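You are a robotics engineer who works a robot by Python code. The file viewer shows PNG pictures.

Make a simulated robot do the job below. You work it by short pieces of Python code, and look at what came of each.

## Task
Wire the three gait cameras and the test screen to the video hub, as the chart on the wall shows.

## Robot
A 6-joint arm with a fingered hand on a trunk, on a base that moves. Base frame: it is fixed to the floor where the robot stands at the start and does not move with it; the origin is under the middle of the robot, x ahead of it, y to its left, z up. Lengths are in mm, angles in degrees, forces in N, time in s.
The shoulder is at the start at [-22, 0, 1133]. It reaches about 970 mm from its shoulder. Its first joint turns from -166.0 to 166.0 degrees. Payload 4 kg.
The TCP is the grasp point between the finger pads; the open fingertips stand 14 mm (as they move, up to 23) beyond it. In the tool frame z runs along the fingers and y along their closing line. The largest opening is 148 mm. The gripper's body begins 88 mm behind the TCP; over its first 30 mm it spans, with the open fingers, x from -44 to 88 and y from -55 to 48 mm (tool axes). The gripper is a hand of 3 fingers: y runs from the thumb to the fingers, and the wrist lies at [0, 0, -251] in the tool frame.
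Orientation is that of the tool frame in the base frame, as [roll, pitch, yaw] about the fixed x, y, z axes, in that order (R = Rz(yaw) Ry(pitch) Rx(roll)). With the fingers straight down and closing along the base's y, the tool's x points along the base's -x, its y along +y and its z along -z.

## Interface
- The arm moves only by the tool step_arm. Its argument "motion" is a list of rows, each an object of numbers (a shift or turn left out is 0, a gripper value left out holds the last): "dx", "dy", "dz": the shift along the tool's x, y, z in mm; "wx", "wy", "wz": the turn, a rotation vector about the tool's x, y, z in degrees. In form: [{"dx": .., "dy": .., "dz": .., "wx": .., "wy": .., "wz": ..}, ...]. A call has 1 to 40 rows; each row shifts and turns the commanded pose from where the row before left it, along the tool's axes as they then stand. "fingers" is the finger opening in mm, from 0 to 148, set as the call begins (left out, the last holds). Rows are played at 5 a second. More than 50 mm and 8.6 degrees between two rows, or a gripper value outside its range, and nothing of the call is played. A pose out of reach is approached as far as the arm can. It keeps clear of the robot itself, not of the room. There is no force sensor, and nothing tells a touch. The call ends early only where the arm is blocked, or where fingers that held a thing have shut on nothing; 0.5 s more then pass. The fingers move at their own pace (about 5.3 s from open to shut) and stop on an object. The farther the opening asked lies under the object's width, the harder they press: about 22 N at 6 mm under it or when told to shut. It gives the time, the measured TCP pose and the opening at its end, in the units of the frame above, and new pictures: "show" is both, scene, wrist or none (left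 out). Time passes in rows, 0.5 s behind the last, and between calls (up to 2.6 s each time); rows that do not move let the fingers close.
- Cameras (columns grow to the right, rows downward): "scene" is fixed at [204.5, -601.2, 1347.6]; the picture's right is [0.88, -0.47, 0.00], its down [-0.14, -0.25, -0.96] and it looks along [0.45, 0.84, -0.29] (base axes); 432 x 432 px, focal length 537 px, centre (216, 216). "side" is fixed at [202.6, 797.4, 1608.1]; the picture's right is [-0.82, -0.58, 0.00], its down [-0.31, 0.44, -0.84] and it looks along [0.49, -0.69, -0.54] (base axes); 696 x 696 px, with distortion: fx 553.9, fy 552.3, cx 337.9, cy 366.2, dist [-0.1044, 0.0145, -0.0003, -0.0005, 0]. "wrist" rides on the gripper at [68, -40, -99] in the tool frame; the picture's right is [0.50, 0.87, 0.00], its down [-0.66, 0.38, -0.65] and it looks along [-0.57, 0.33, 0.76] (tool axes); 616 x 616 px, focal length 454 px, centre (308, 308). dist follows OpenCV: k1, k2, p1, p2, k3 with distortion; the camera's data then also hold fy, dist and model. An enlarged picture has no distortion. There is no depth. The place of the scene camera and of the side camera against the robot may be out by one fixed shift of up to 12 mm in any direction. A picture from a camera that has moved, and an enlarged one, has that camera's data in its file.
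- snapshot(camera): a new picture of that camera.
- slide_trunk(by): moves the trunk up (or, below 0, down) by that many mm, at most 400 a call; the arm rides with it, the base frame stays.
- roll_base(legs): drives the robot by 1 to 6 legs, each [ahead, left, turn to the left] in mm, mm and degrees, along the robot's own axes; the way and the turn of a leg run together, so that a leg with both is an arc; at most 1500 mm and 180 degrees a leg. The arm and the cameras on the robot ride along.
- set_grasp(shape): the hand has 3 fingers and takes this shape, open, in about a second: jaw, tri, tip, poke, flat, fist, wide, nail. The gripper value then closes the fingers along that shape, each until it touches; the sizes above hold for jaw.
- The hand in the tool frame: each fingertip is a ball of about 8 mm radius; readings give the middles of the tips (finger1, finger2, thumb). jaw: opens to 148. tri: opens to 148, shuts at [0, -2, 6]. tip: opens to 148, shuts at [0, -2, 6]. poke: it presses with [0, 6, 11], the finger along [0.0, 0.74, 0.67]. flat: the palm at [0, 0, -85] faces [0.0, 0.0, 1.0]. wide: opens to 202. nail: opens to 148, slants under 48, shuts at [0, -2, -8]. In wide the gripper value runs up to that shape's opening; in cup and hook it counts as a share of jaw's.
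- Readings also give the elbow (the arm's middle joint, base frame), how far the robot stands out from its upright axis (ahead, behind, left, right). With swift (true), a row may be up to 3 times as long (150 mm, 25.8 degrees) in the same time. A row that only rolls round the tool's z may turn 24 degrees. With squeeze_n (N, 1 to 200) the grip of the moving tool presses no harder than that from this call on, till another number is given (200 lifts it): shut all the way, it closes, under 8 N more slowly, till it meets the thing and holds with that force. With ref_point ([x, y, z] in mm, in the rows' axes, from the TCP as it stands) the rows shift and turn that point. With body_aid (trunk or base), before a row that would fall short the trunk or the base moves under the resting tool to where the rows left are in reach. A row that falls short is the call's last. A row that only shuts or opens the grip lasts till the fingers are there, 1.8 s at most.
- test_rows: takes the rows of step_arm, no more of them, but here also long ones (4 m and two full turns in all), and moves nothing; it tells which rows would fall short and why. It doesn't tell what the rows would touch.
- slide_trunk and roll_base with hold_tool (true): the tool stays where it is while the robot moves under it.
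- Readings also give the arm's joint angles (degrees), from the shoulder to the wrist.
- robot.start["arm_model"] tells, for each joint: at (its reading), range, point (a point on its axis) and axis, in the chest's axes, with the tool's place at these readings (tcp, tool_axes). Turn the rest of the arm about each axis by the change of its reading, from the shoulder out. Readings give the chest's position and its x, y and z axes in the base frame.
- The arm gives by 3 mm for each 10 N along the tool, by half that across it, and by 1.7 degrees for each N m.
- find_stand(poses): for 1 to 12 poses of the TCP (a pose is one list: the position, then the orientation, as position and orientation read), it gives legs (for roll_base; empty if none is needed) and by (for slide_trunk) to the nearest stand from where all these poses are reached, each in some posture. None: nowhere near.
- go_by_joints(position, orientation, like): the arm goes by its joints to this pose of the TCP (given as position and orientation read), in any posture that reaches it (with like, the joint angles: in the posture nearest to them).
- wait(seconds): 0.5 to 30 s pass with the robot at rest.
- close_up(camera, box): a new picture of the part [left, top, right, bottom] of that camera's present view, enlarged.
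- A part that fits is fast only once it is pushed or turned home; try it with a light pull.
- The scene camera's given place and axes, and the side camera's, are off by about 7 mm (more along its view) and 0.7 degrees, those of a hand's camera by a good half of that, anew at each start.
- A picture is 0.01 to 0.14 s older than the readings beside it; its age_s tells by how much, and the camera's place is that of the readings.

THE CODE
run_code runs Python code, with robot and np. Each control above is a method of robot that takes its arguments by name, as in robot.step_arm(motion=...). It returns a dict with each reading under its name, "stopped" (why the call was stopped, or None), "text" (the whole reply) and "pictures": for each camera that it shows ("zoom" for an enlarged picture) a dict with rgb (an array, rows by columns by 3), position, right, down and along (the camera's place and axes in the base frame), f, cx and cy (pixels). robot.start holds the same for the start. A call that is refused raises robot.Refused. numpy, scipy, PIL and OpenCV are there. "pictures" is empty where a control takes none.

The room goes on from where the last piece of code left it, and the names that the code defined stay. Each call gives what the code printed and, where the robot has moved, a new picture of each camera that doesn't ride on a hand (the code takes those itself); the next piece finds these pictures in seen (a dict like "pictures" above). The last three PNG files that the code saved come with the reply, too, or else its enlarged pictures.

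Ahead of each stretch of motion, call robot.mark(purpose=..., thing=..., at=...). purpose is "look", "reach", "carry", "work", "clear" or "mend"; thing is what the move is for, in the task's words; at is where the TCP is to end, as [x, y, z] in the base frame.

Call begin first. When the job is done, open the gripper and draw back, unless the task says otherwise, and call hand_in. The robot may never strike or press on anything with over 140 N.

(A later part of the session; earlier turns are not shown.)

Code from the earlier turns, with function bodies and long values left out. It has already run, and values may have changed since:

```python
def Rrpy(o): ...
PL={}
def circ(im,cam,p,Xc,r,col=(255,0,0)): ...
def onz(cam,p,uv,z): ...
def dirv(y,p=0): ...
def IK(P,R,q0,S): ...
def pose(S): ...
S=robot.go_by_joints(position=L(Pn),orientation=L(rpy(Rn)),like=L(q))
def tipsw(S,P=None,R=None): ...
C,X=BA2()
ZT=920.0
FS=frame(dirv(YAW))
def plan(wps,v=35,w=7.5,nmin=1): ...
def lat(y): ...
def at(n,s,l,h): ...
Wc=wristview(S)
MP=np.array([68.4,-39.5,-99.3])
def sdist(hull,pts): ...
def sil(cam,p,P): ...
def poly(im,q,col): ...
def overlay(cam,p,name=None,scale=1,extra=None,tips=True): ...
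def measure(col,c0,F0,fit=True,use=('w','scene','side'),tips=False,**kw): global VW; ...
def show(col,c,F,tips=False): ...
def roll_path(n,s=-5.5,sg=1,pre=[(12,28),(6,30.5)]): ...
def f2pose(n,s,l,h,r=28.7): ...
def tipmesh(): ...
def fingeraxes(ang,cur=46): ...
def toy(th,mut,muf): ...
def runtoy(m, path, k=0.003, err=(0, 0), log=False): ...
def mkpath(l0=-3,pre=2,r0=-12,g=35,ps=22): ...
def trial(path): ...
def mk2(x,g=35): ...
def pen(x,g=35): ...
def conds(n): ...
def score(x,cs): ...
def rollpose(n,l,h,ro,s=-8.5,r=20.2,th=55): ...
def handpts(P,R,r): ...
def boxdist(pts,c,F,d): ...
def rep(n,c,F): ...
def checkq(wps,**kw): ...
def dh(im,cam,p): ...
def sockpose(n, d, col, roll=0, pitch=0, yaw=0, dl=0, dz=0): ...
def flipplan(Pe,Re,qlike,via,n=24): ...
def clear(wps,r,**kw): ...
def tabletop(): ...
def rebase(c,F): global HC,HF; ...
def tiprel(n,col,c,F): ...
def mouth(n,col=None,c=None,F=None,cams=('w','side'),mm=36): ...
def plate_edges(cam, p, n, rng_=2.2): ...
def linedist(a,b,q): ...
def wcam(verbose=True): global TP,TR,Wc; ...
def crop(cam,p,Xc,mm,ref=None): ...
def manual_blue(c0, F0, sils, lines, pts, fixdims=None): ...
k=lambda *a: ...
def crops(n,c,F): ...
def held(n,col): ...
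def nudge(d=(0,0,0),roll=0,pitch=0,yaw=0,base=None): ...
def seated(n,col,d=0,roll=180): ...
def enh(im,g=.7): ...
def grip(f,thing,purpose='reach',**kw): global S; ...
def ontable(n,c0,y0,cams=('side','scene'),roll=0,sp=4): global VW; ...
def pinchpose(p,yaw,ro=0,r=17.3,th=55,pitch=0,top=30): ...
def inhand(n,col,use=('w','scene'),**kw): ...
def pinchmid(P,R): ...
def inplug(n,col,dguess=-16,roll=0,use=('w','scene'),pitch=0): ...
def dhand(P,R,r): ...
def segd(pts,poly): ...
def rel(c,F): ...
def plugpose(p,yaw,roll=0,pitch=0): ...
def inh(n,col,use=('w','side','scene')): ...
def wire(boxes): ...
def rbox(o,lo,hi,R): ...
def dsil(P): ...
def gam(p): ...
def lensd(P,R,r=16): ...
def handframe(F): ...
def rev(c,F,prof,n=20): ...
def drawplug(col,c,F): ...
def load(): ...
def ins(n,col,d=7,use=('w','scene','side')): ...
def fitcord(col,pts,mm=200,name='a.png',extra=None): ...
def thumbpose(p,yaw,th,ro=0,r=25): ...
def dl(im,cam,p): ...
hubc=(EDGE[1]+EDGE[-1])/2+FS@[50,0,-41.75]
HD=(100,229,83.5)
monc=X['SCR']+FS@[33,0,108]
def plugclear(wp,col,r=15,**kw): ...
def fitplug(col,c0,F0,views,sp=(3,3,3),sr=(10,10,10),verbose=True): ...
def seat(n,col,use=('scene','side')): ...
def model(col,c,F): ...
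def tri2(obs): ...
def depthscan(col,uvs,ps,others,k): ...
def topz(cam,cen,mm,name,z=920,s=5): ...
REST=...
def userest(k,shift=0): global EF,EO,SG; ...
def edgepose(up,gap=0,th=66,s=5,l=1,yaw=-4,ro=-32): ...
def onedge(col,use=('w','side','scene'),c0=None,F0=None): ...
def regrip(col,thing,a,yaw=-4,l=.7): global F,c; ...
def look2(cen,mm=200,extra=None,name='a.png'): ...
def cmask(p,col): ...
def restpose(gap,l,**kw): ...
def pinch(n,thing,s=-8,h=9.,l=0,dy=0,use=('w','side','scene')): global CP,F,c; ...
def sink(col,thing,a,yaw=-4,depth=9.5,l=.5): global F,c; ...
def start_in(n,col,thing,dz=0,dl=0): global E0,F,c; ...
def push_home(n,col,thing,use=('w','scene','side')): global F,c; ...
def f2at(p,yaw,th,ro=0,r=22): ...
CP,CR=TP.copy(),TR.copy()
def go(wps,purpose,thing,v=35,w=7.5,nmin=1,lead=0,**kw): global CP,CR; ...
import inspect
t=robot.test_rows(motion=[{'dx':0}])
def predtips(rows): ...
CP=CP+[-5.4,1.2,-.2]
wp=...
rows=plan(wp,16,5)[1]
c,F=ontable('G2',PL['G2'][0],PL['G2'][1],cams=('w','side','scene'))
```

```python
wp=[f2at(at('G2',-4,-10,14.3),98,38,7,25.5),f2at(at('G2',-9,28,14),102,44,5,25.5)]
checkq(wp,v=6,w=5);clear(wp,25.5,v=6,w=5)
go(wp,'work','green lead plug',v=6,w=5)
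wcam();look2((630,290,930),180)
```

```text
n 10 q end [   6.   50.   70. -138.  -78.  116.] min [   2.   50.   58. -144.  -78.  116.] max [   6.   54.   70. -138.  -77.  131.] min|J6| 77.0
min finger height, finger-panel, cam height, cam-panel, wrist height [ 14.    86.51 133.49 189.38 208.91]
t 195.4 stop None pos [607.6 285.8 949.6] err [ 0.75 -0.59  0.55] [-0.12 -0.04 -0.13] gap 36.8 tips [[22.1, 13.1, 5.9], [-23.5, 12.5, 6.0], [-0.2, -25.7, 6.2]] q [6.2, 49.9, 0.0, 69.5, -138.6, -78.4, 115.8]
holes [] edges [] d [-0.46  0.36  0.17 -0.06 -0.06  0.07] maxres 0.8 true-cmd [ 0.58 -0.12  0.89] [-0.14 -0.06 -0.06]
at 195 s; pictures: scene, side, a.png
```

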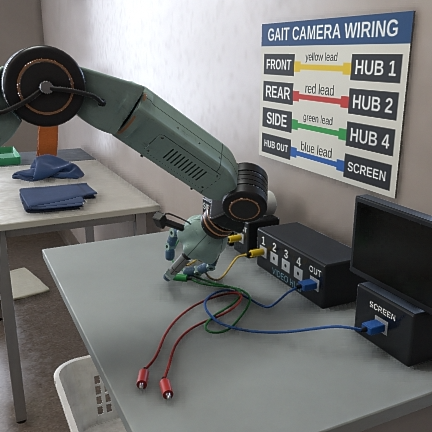

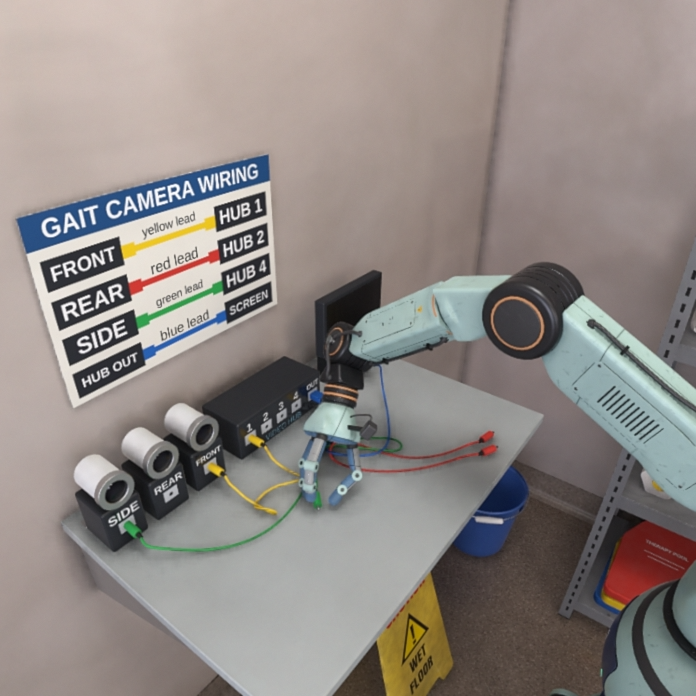

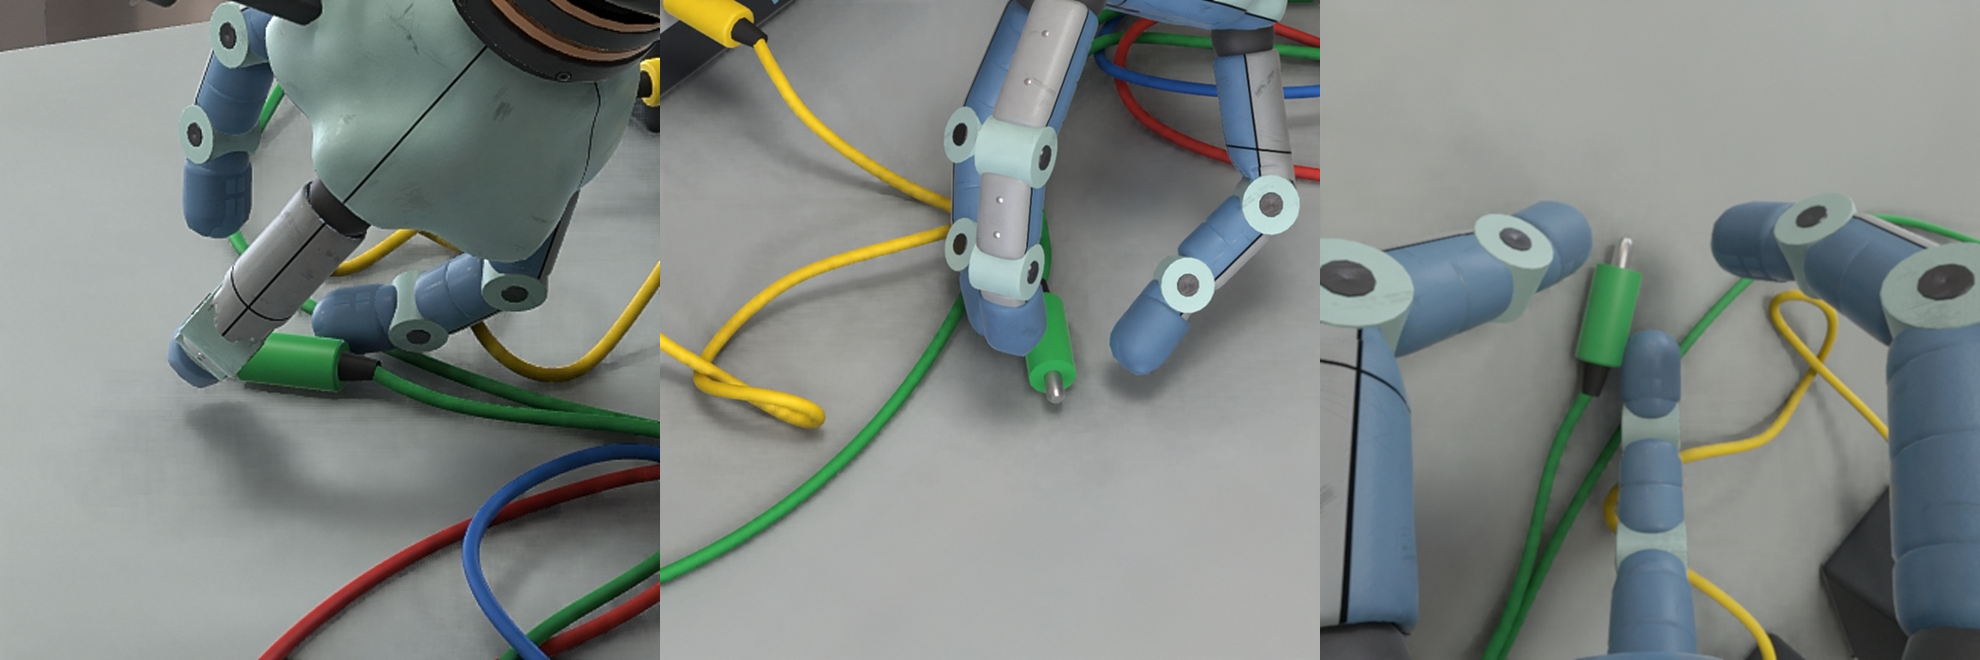

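```python
c,F=ontable('G2',(613,282),138,cams=('w','side','scene'),sp=6);rel(c,F)
yw=PL['G2'][1]
wp=[pinchpose(at('G2',-8,0,19),yw,r=16.5,th=52)]
checkq(wp,v=6,w=5);clear(wp,16.5,v=6,w=5);print(robot.test_rows(motion=plan(wp,6,5)[1])['text'])
print(REST)
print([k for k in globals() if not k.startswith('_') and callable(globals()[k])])
```

```text
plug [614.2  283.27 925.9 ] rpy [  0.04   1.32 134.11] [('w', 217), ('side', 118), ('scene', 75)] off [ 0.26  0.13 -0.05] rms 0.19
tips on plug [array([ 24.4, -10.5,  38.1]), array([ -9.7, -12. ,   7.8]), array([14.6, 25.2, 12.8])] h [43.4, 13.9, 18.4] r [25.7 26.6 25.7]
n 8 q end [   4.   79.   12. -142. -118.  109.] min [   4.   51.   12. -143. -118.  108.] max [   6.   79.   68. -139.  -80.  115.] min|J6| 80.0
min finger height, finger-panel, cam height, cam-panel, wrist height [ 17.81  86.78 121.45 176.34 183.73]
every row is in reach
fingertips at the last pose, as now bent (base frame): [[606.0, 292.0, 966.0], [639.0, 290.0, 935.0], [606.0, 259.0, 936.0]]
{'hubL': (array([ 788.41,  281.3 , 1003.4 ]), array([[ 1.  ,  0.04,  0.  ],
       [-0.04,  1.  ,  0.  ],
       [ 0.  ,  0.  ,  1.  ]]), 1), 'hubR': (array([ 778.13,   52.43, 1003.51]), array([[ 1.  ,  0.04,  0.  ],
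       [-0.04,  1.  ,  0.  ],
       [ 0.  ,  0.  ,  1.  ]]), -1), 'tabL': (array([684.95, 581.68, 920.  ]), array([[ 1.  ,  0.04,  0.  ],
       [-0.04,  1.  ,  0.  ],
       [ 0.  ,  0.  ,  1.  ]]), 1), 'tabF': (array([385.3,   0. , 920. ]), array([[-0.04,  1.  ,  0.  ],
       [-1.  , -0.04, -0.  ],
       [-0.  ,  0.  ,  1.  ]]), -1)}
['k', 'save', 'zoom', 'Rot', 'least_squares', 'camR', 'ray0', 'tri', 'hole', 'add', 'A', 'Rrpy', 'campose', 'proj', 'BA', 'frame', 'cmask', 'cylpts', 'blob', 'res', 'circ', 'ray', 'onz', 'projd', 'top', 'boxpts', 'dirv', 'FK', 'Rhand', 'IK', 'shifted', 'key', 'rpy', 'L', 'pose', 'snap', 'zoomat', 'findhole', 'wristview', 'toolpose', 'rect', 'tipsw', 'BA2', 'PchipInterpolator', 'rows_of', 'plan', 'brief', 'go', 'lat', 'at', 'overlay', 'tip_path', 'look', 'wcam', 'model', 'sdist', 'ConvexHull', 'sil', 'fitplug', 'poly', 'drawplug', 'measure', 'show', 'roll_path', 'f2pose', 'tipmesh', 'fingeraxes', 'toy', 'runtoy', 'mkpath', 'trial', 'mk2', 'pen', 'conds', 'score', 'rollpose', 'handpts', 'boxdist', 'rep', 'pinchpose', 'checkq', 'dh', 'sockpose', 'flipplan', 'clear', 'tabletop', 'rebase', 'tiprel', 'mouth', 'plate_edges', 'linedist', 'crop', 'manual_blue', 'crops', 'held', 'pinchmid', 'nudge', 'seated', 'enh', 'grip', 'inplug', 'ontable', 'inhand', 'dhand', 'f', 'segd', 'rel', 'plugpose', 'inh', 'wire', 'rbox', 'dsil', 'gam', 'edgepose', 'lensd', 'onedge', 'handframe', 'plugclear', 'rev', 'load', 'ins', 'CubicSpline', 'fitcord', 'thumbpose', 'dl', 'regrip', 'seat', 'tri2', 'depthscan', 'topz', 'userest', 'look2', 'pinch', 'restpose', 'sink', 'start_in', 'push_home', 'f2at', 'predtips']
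at 195 s; pictures: scene, side, m.png
```

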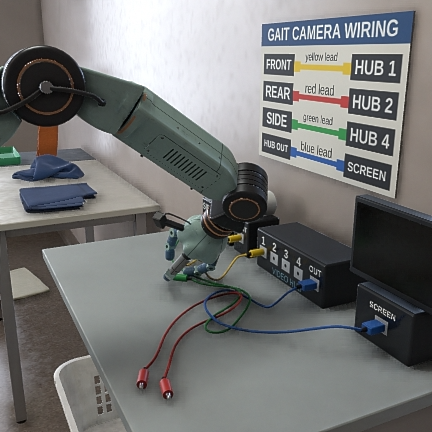

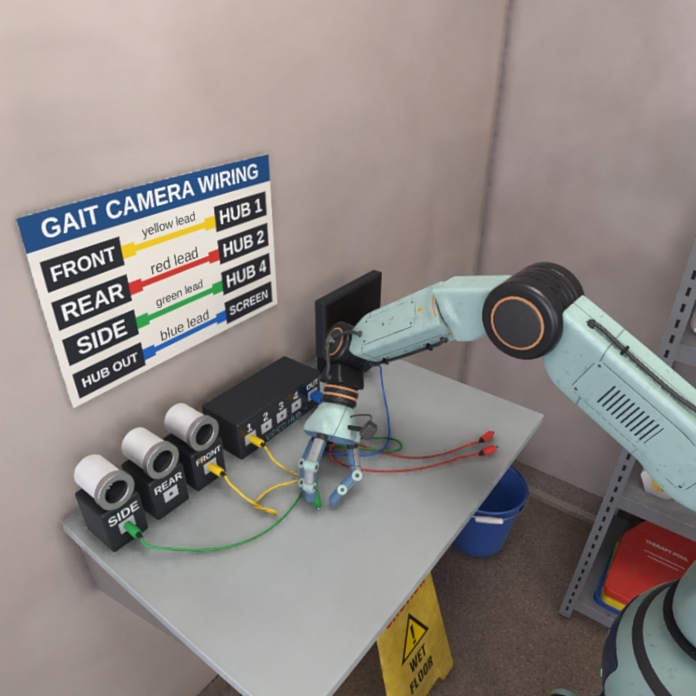

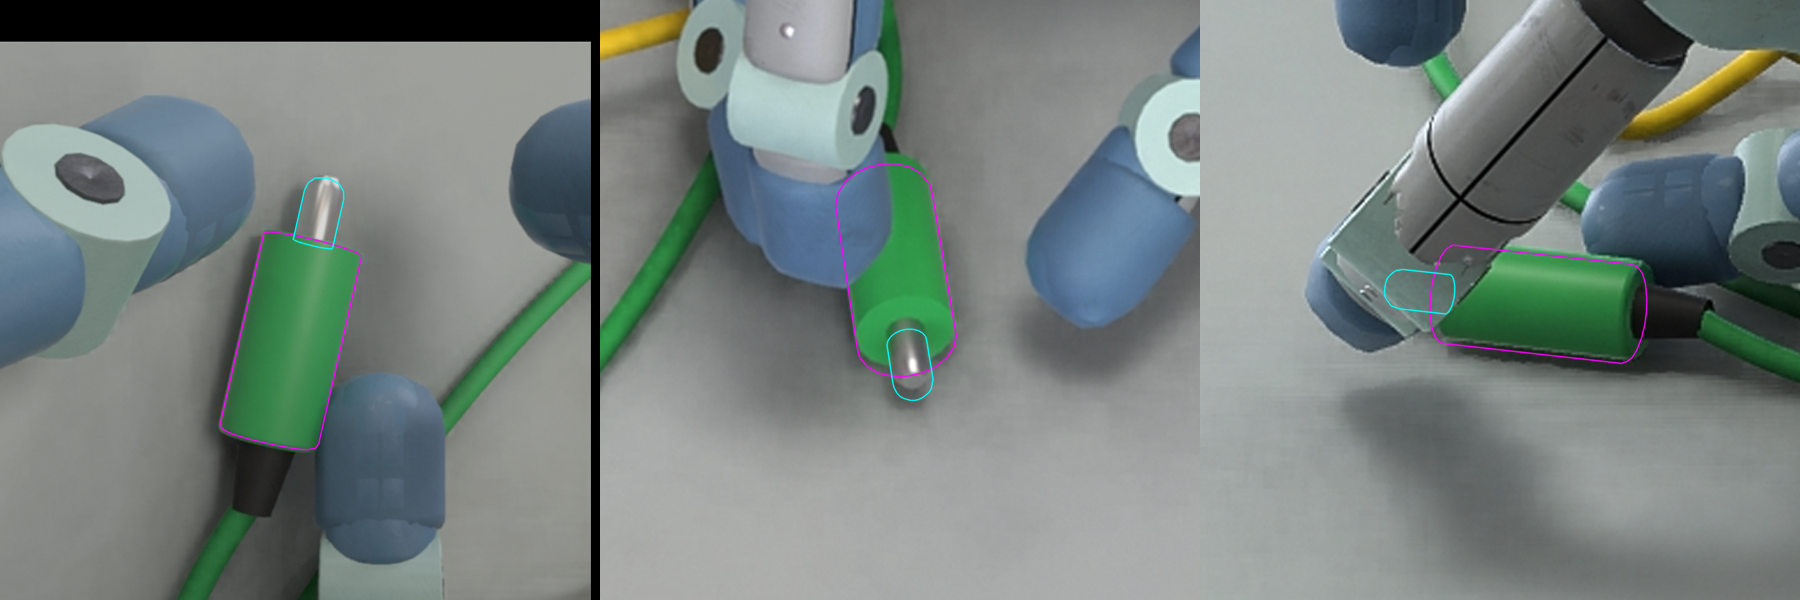

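```python
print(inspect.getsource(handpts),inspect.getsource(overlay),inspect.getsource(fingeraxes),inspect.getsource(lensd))
print(hubc,HD,monc)
REST['hubF']=(REST['hubL'][0]-32*FS[:,1],FS@Rrpy([0,0,90]),1)
print((REST['hubL'][0]-hubc)@FS,(REST['hubR'][0]-hubc)@FS,(X['H1']-hubc)@FS)
for th in (52,48,45):
    P,R=pinchpose(at('G2',-8,0,9),yw-4,r=16.5,th=th);hp=handpts(P,R,18);print(th,IK(P,R,S['joint angles'],S)[0].round(0),P+R@[0,0,-251]);print(np.round(hp[hp[:,2]<ZT+16]-[0,0,ZT]).tolist())
```

```text
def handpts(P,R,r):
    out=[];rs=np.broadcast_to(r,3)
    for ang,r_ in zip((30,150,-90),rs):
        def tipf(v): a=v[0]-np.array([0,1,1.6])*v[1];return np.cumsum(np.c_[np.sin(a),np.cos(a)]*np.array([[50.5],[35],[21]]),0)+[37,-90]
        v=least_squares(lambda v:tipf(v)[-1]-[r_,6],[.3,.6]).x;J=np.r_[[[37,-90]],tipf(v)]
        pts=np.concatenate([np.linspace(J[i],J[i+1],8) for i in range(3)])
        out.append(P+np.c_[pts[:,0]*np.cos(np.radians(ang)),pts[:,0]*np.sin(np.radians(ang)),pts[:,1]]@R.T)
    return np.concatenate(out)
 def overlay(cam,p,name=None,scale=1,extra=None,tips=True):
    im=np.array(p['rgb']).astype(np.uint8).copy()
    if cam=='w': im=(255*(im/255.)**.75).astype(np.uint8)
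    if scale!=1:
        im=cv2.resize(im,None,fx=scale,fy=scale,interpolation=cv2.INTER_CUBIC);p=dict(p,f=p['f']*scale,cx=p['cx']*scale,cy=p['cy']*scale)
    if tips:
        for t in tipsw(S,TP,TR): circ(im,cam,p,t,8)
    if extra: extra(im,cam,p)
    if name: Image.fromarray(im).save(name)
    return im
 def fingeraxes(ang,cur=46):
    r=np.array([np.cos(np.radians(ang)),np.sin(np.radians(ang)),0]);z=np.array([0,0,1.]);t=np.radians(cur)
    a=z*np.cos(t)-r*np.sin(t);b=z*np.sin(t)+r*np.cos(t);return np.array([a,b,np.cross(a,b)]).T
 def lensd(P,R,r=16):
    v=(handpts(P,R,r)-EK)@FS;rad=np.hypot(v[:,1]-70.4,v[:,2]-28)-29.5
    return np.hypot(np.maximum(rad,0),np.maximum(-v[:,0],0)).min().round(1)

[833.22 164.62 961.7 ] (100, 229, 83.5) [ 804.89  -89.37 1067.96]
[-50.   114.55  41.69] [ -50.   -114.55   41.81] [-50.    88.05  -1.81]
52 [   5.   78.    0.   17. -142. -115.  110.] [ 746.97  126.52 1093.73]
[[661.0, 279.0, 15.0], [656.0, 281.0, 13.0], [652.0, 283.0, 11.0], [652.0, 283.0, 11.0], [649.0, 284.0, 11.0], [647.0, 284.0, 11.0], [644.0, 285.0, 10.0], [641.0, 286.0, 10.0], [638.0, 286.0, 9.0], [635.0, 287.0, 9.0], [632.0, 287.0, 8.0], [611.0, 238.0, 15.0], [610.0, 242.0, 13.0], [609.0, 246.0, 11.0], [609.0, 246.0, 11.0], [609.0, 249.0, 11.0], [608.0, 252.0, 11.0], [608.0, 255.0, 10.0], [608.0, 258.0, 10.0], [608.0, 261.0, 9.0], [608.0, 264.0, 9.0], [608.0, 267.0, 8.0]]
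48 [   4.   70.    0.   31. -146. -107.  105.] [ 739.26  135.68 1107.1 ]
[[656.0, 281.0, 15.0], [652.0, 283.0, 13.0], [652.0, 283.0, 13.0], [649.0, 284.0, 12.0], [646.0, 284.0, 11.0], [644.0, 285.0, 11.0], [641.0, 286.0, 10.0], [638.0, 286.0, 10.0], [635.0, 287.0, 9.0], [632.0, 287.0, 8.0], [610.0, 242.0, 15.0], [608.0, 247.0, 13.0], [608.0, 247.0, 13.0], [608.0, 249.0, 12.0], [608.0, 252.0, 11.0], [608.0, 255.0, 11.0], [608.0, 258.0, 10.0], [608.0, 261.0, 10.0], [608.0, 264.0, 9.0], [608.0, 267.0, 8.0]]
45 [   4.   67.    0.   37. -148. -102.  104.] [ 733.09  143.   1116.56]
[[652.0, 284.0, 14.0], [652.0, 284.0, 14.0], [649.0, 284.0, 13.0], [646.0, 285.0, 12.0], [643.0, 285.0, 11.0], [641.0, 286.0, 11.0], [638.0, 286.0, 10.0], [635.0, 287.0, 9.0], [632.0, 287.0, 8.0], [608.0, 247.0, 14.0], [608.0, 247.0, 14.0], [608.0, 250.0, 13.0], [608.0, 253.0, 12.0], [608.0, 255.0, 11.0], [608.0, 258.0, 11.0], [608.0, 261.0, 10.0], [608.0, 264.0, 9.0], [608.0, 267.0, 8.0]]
at 195 s; pictures: none, as the robot has not moved
```

```python
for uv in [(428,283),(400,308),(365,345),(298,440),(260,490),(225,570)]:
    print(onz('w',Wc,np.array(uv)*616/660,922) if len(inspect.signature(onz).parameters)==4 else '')
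P,R=pinchpose(at('G2',-8,0,9),yw-4,r=16.5,th=47);hp=handpts(P,R,18)
def ex(im,cam,p):
    for h in hp[hp[:,2]<ZT+16]: circ(im,cam,p,np.r_[h[:2],922],1)
look2((630,280,925),150,ex)
```

```text
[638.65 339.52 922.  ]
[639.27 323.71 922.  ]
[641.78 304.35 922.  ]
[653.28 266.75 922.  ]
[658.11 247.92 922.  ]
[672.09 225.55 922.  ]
at 195 s; pictures: a.png
```

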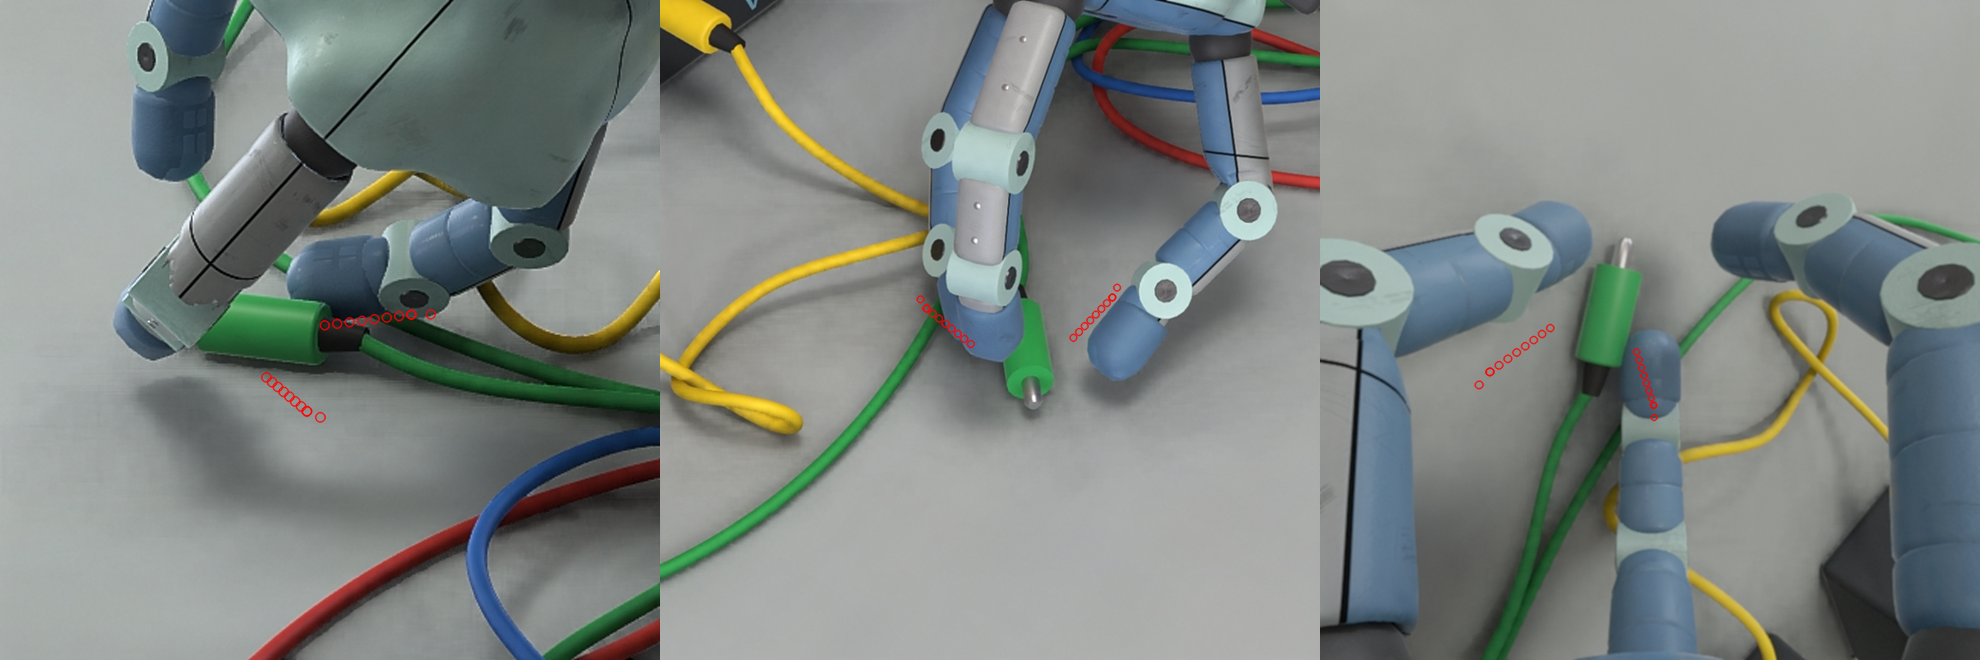

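```python
CP=CP+.6*(TP-CP)
wp=[f2at(at('G2',-10,-19,16),113,44,2,24),pinchpose(at('G2',-8,-1,15),yw-5,r=16.5,th=46)]
checkq(wp,v=6,w=5);clear(wp,18,v=6,w=5)
go(wp,'reach','green lead plug',v=6,w=5,fingers=22.5)
wcam();c,F=ontable('G2',PL['G2'][0],PL['G2'][1],cams=('w','side','scene'),sp=6);rel(c,F)
```

```text
n 7 q end [   4.   67.   36. -147. -103.  105.] min [   4.   50.   36. -147. -103.  105.] max [   6.   67.   68. -139.  -79.  115.] min|J6| 79.0
min finger height, finger-panel, cam height, cam-panel, wrist height [ 14.46  93.12 122.49 190.48 199.46]
t 197.3 stop None pos [619.5 279.6 944.8] err [-0.09  0.28 -0.3 ] [-0.25  0.22 -0.01] gap 22.3 tips [[16.5, 8.7, 5.9], [-16.8, 9.1, 6.1], [0.0, -19.3, 5.7]] q [3.9, 66.5, 0.0, 36.4, -147.1, -103.0, 104.9]
holes [] edges [] d [ 0.37 -0.39 -0.07  0.02  0.04 -0.04] maxres 0.7 true-cmd [ 0.3  -0.02 -0.51] [-0.24  0.27 -0.02]
plug [615.98 285.52 926.78] rpy [ -0.     0.61 135.43] [('w', 158), ('side', 103), ('scene', 1)] off [0.11 0.16 0.01] rms 0.17
tips on plug [array([ 9.7,  0.4, 27.2]), array([-11.6, -14.1,   6.2]), array([-8. , 18.7,  6.9])] h [33.9, 13.1, 13.8] r [18.7 19.1 19.3]
at 197 s; pictures: scene, side, m.png
```

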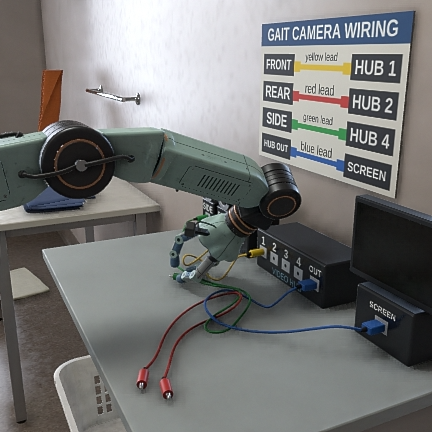

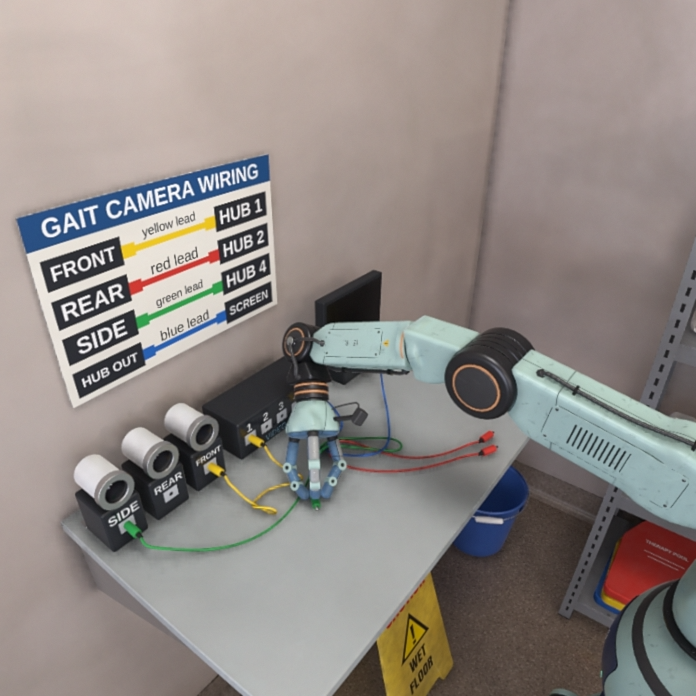

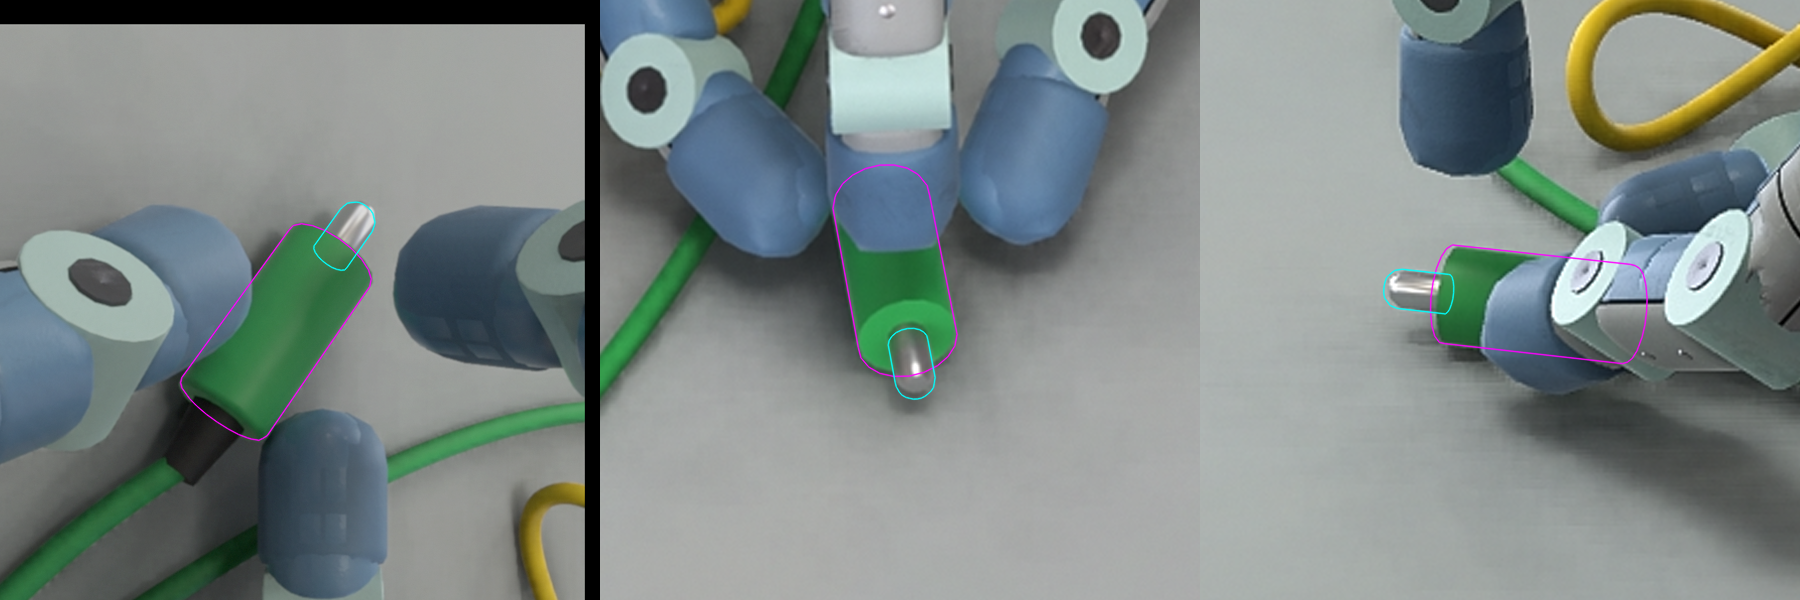

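```python
def pinch(n,thing,s=-8,h=9.,l=0,dy=0,th=52,use=('w','side','scene')):
    global CP,c,F
    CP=CP+.8*(TP-CP);yw=PL[n][1]
    go([pinchpose(at(n,s,l,h),yw+dy,r=16.5,th=th)],'reach',thing,v=6,w=5)
    wcam();c,F=ontable(n,PL[n][0],yw,cams=use);rel(c,F)
    t_=np.array([F.T@(t-c) for t in tipsw(S,TP,TR)])
    if abs(t_[1,0]-t_[2,0])<4 and -12<t_[1:,0].mean()<-5 and t_[1:,2].mean()<2.6:
        grip(12,thing,squeeze_n=4.5)
        c,F=measure(n[0],c,F,use=use,sp=(2,2,1),sr=(.3,5,5),tips=True);rel(c,F);rebase(c,handframe(F));return True
print(pinch('G2','green lead plug',dy=-2,th=47,use=('w','side')))
```

```text
t 197.9 stop None pos [621.2 280.2 940.4] err [ 0.37 -0.6   1.27] [-0.22  0.13 -0.29] gap 22.5 tips [[16.5, 8.7, 5.9], [-16.5, 9.3, 5.2], [0.0, -18.0, 5.0]] q [3.2, 73.2, 0.0, 23.8, -147.3, -110.4, 105.5]
holes [] edges [('REAR', 12)] d [ 0.31  0.76  0.2  -0.09 -0.01  0.12] maxres 1.5 true-cmd [ 0.19 -1.52  1.06] [-0.19  0.07 -0.36]
plug [615.47 285.77 925.54] rpy [  0.     0.46 135.96] [('w', 147), ('side', 61)] off [0.14 0.17] rms 0.14
tips on plug [array([ 8.4,  0.6, 24.3]), array([-12.1, -15.3,   3.9]), array([-10.2,  16.5,   4.6])] h [29.8, 9.5, 10.2] r [18.7 18.9 18. ]
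None
at 198 s; pictures: scene, side, m.png
```

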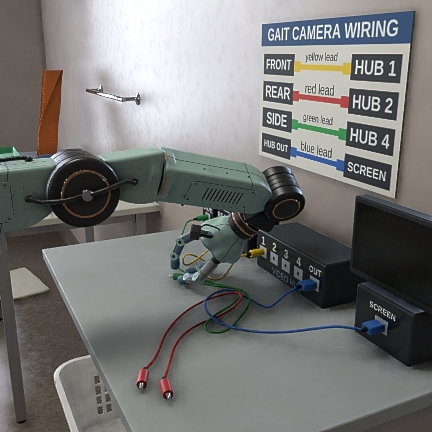

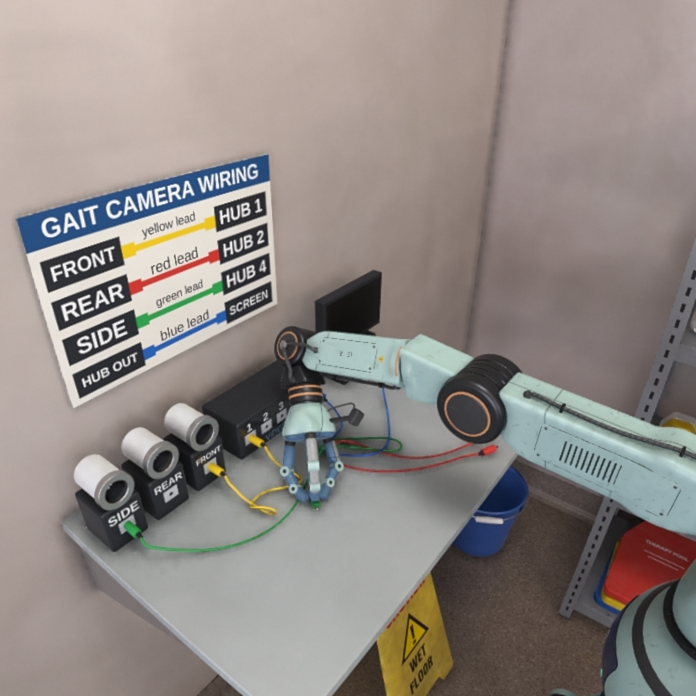

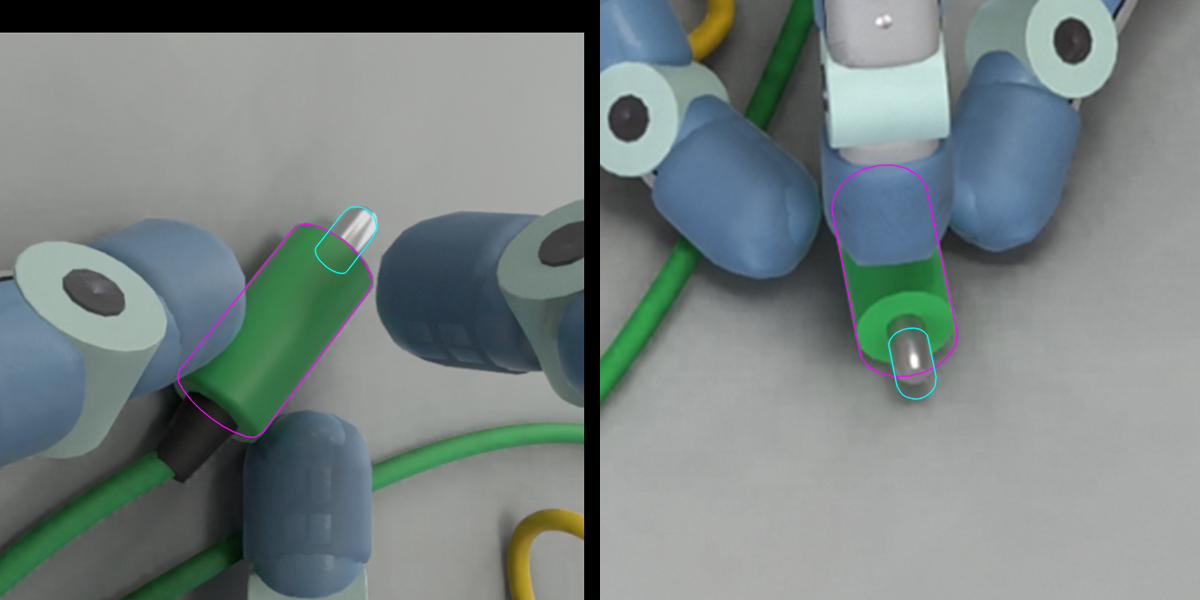

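```python
def ontablez(n,cams=('w','side')):
    c0,F0=ontable(n,PL[n][0],PL[n][1],cams=cams);o=TP+TR@MP;c1=o+(c0-o)*(927-o[2])/(c0[2]-o[2]);PL[n]=(c1,PL[n][1]);return c1,F0
c,F=ontablez('G2');rel(c,F);yw=PL['G2'][1]
wp=[pinchpose(at('G2',-7.3,0,10.5),yw-3,r=16.5,th=48.5),pinchpose(at('G2',-7,-.5,8.8),yw-3,r=16.5,th=49.5)]
checkq(wp,v=4,w=5);print(robot.test_rows(motion=plan(wp,4,5)[1])['text'],wp[-1][0]-CP)
```

```text
plug [615.47 285.82 925.51] rpy [  0.     0.39 136.03] [('w', 147), ('side', 61)] off [0.14 0.2 ] rms 0.14
tips on plug [array([ 9. , -0.3, 22.8]), array([-11.5, -16.2,   2.5]), array([-9.6, 15.6,  3.2])] h [29.8, 9.5, 10.2] r [18.7 18.9 18. ]
n 1 q end [   4.   77.   17. -144. -115.  108.] min [   4.   77.   17. -144. -115.  108.] max [   4.   77.   17. -144. -115.  108.] min|J6| 115.0
every row is in reach
fingertips at the last pose, as now bent (base frame): [[609.0, 292.0, 949.0], [633.0, 290.0, 928.0], [610.0, 268.0, 929.0]] [-0.69 -0.06 -0.16]
at 198 s; pictures: scene, side, m.png
```

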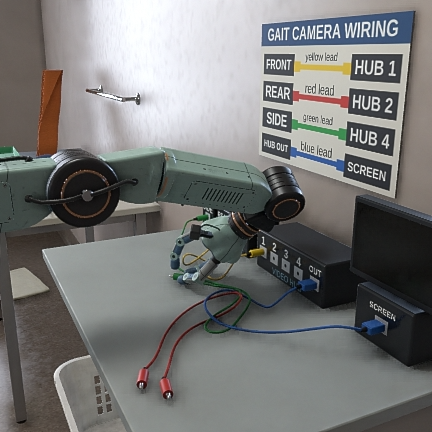

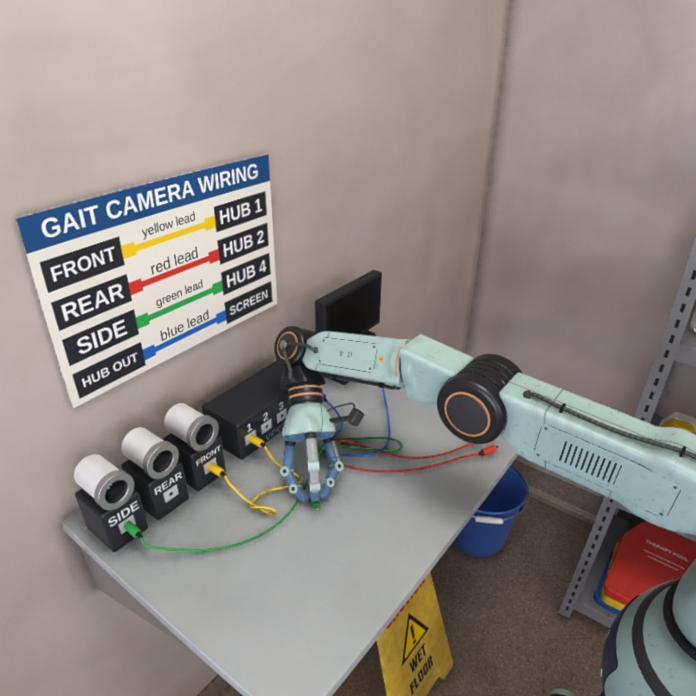

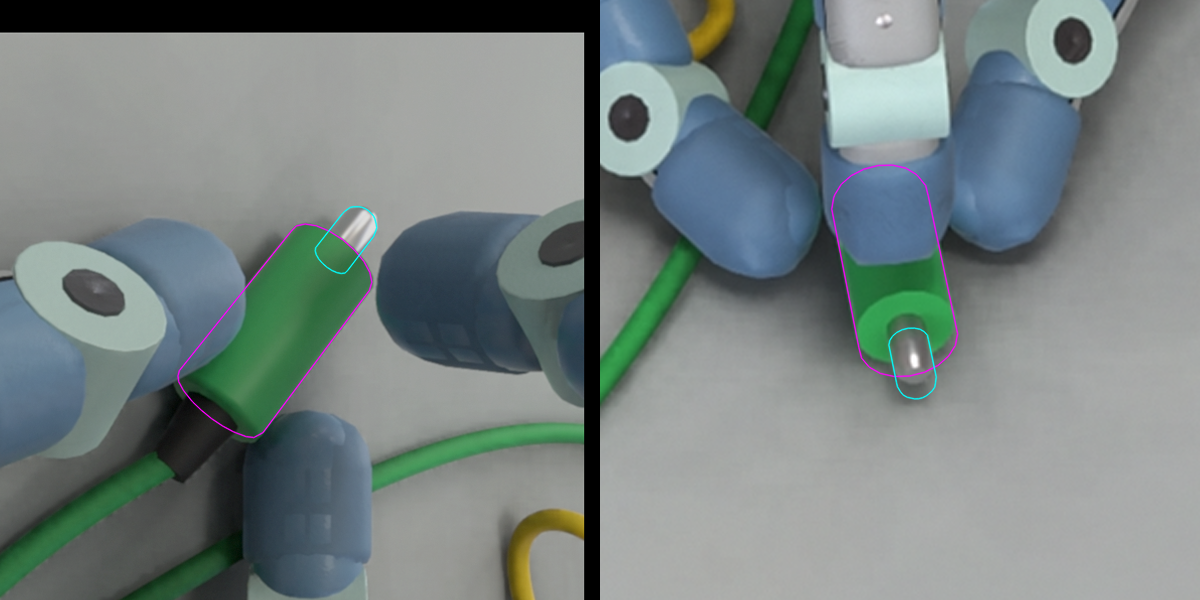

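```python
wp=[pinchpose(at('G2',-6,-.3,9.8),yw-3,r=16.5,th=48.5),pinchpose(at('G2',-5.5,-.3,8.2),yw-3,r=16.5,th=49)]
go(wp,'reach','green lead plug',v=3,w=5,nmin=2)
wcam();c,F=ontablez('G2');rel(c,F)
```

```text
t 199.1 stop None pos [618.9 281.3 940.3] err [ 0.04 -0.41  1.94] [ 0.05 -0.22  0.26] gap 21.1 tips [[16.5, 8.7, 5.9], [-15.5, 9.5, 5.7], [1.1, -17.9, 6.2]] q [3.5, 75.7, 0.0, 19.7, -145.4, -113.2, 106.5]
holes [] edges [('REAR', 13)] d [-0.19  0.01  0.23 -0.08 -0.03  0.05] maxres 0.9 true-cmd [ 0.61 -0.94  2.22] [ 0.06 -0.18  0.15]
plug [616.38 285.59 926.78] rpy [ -0.     0.18 135.91] [('w', 166), ('side', 102)] off [0.14 0.15] rms 0.15
tips on plug [array([11.2,  1.1, 23.8]), array([ -7.6, -14.7,   3.3]), array([-5.3, 17.2,  3.4])] h [30.8, 10.4, 10.4] r [18.7 18.2 17.9]
at 199 s; pictures: scene, side, m.png
```

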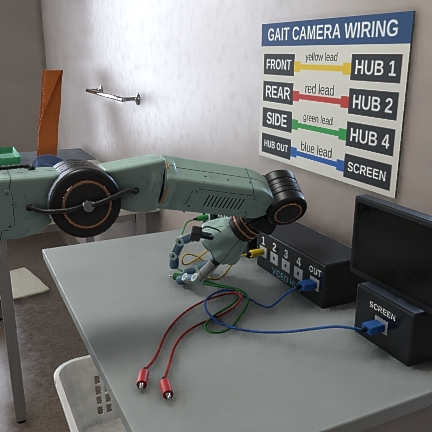

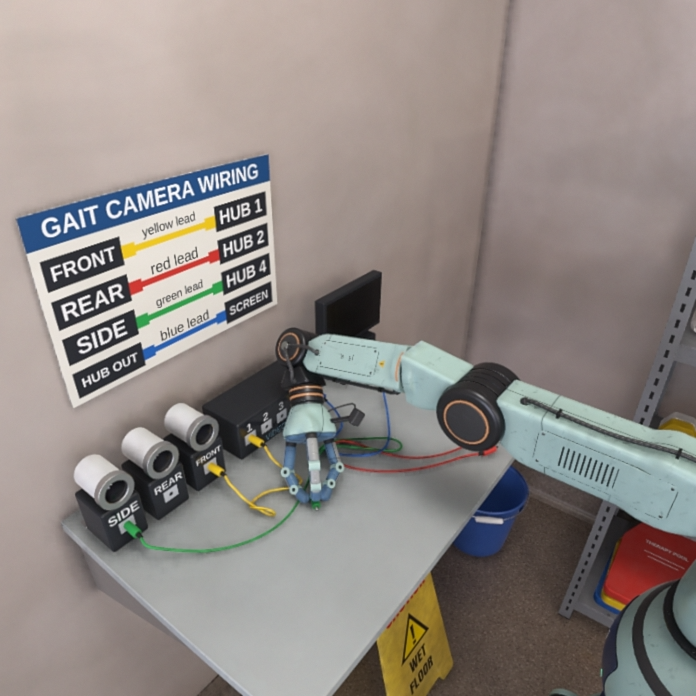

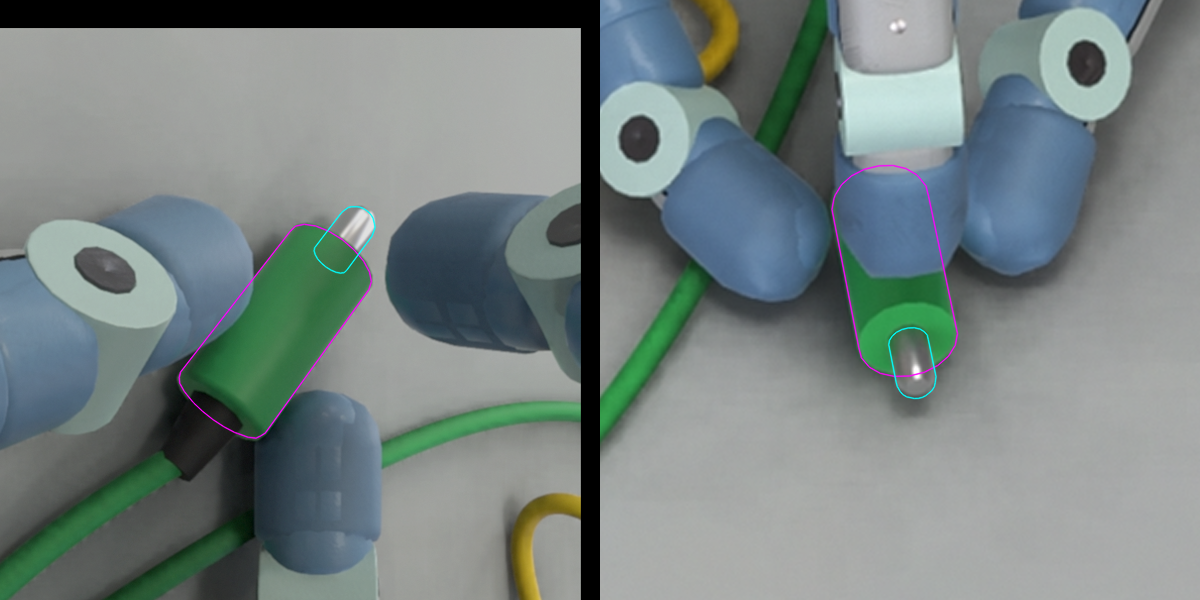

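```python
go([(CP+[0,0,1.0]-1.2*dirv(yw),CR)],'reach','green lead plug',v=3)
grip(12,'green lead plug',squeeze_n=4.5)
c,F=measure('G',c,F,use=('w','side'),sp=(2,2,1),sr=(.3,5,5),tips=True);rel(c,F);rebase(c,handframe(F))
```

```text
t 199.6 stop None pos [620.  282.  941.4] err [0.27 1.12 2.04] [ 0.21 -0.13  0.23] gap 22.3 tips [[16.5, 8.7, 5.9], [-17.1, 8.7, 5.9], [0.7, -19.5, 6.3]] q [3.6, 76.4, 0.0, 18.1, -145.1, -114.0, 107.0]
t 200.5 stop None pos [619.  280.5 939. ] err [-0.73 -0.38 -0.36] [ 0.21 -0.13  0.13] gap 13.3 tips [[8.3, 5.2, 4.9], [-11.3, 8.9, 5.5], [-0.5, -13.9, 6.3]] q [3.6, 76.4, 0.0, 18.2, -145.1, -113.8, 106.9]
holes [] edges [('REAR', 9)] d [-0.86  0.08 -0.55 -0.13  0.01  0.12] maxres 1.9 true-cmd [ 0.44 -0.13 -0.02] [ 0.14 -0.15  0.01]
plug [615.72 285.99 927.66] rpy [ -0.04   2.22 135.03] [('w', 95), ('side', 104)] off [0.18 0.22] rms 0.17
tips on plug [array([ 2.6, -0.1, 16. ]), array([ -6.8, -12.8,   3.8]), array([-6.6, 12.3,  1.7])] h [23.5, 11.8, 9.6] r [ 9.8 14.4 13.9]
at 201 s; pictures: scene, side, m.png
```

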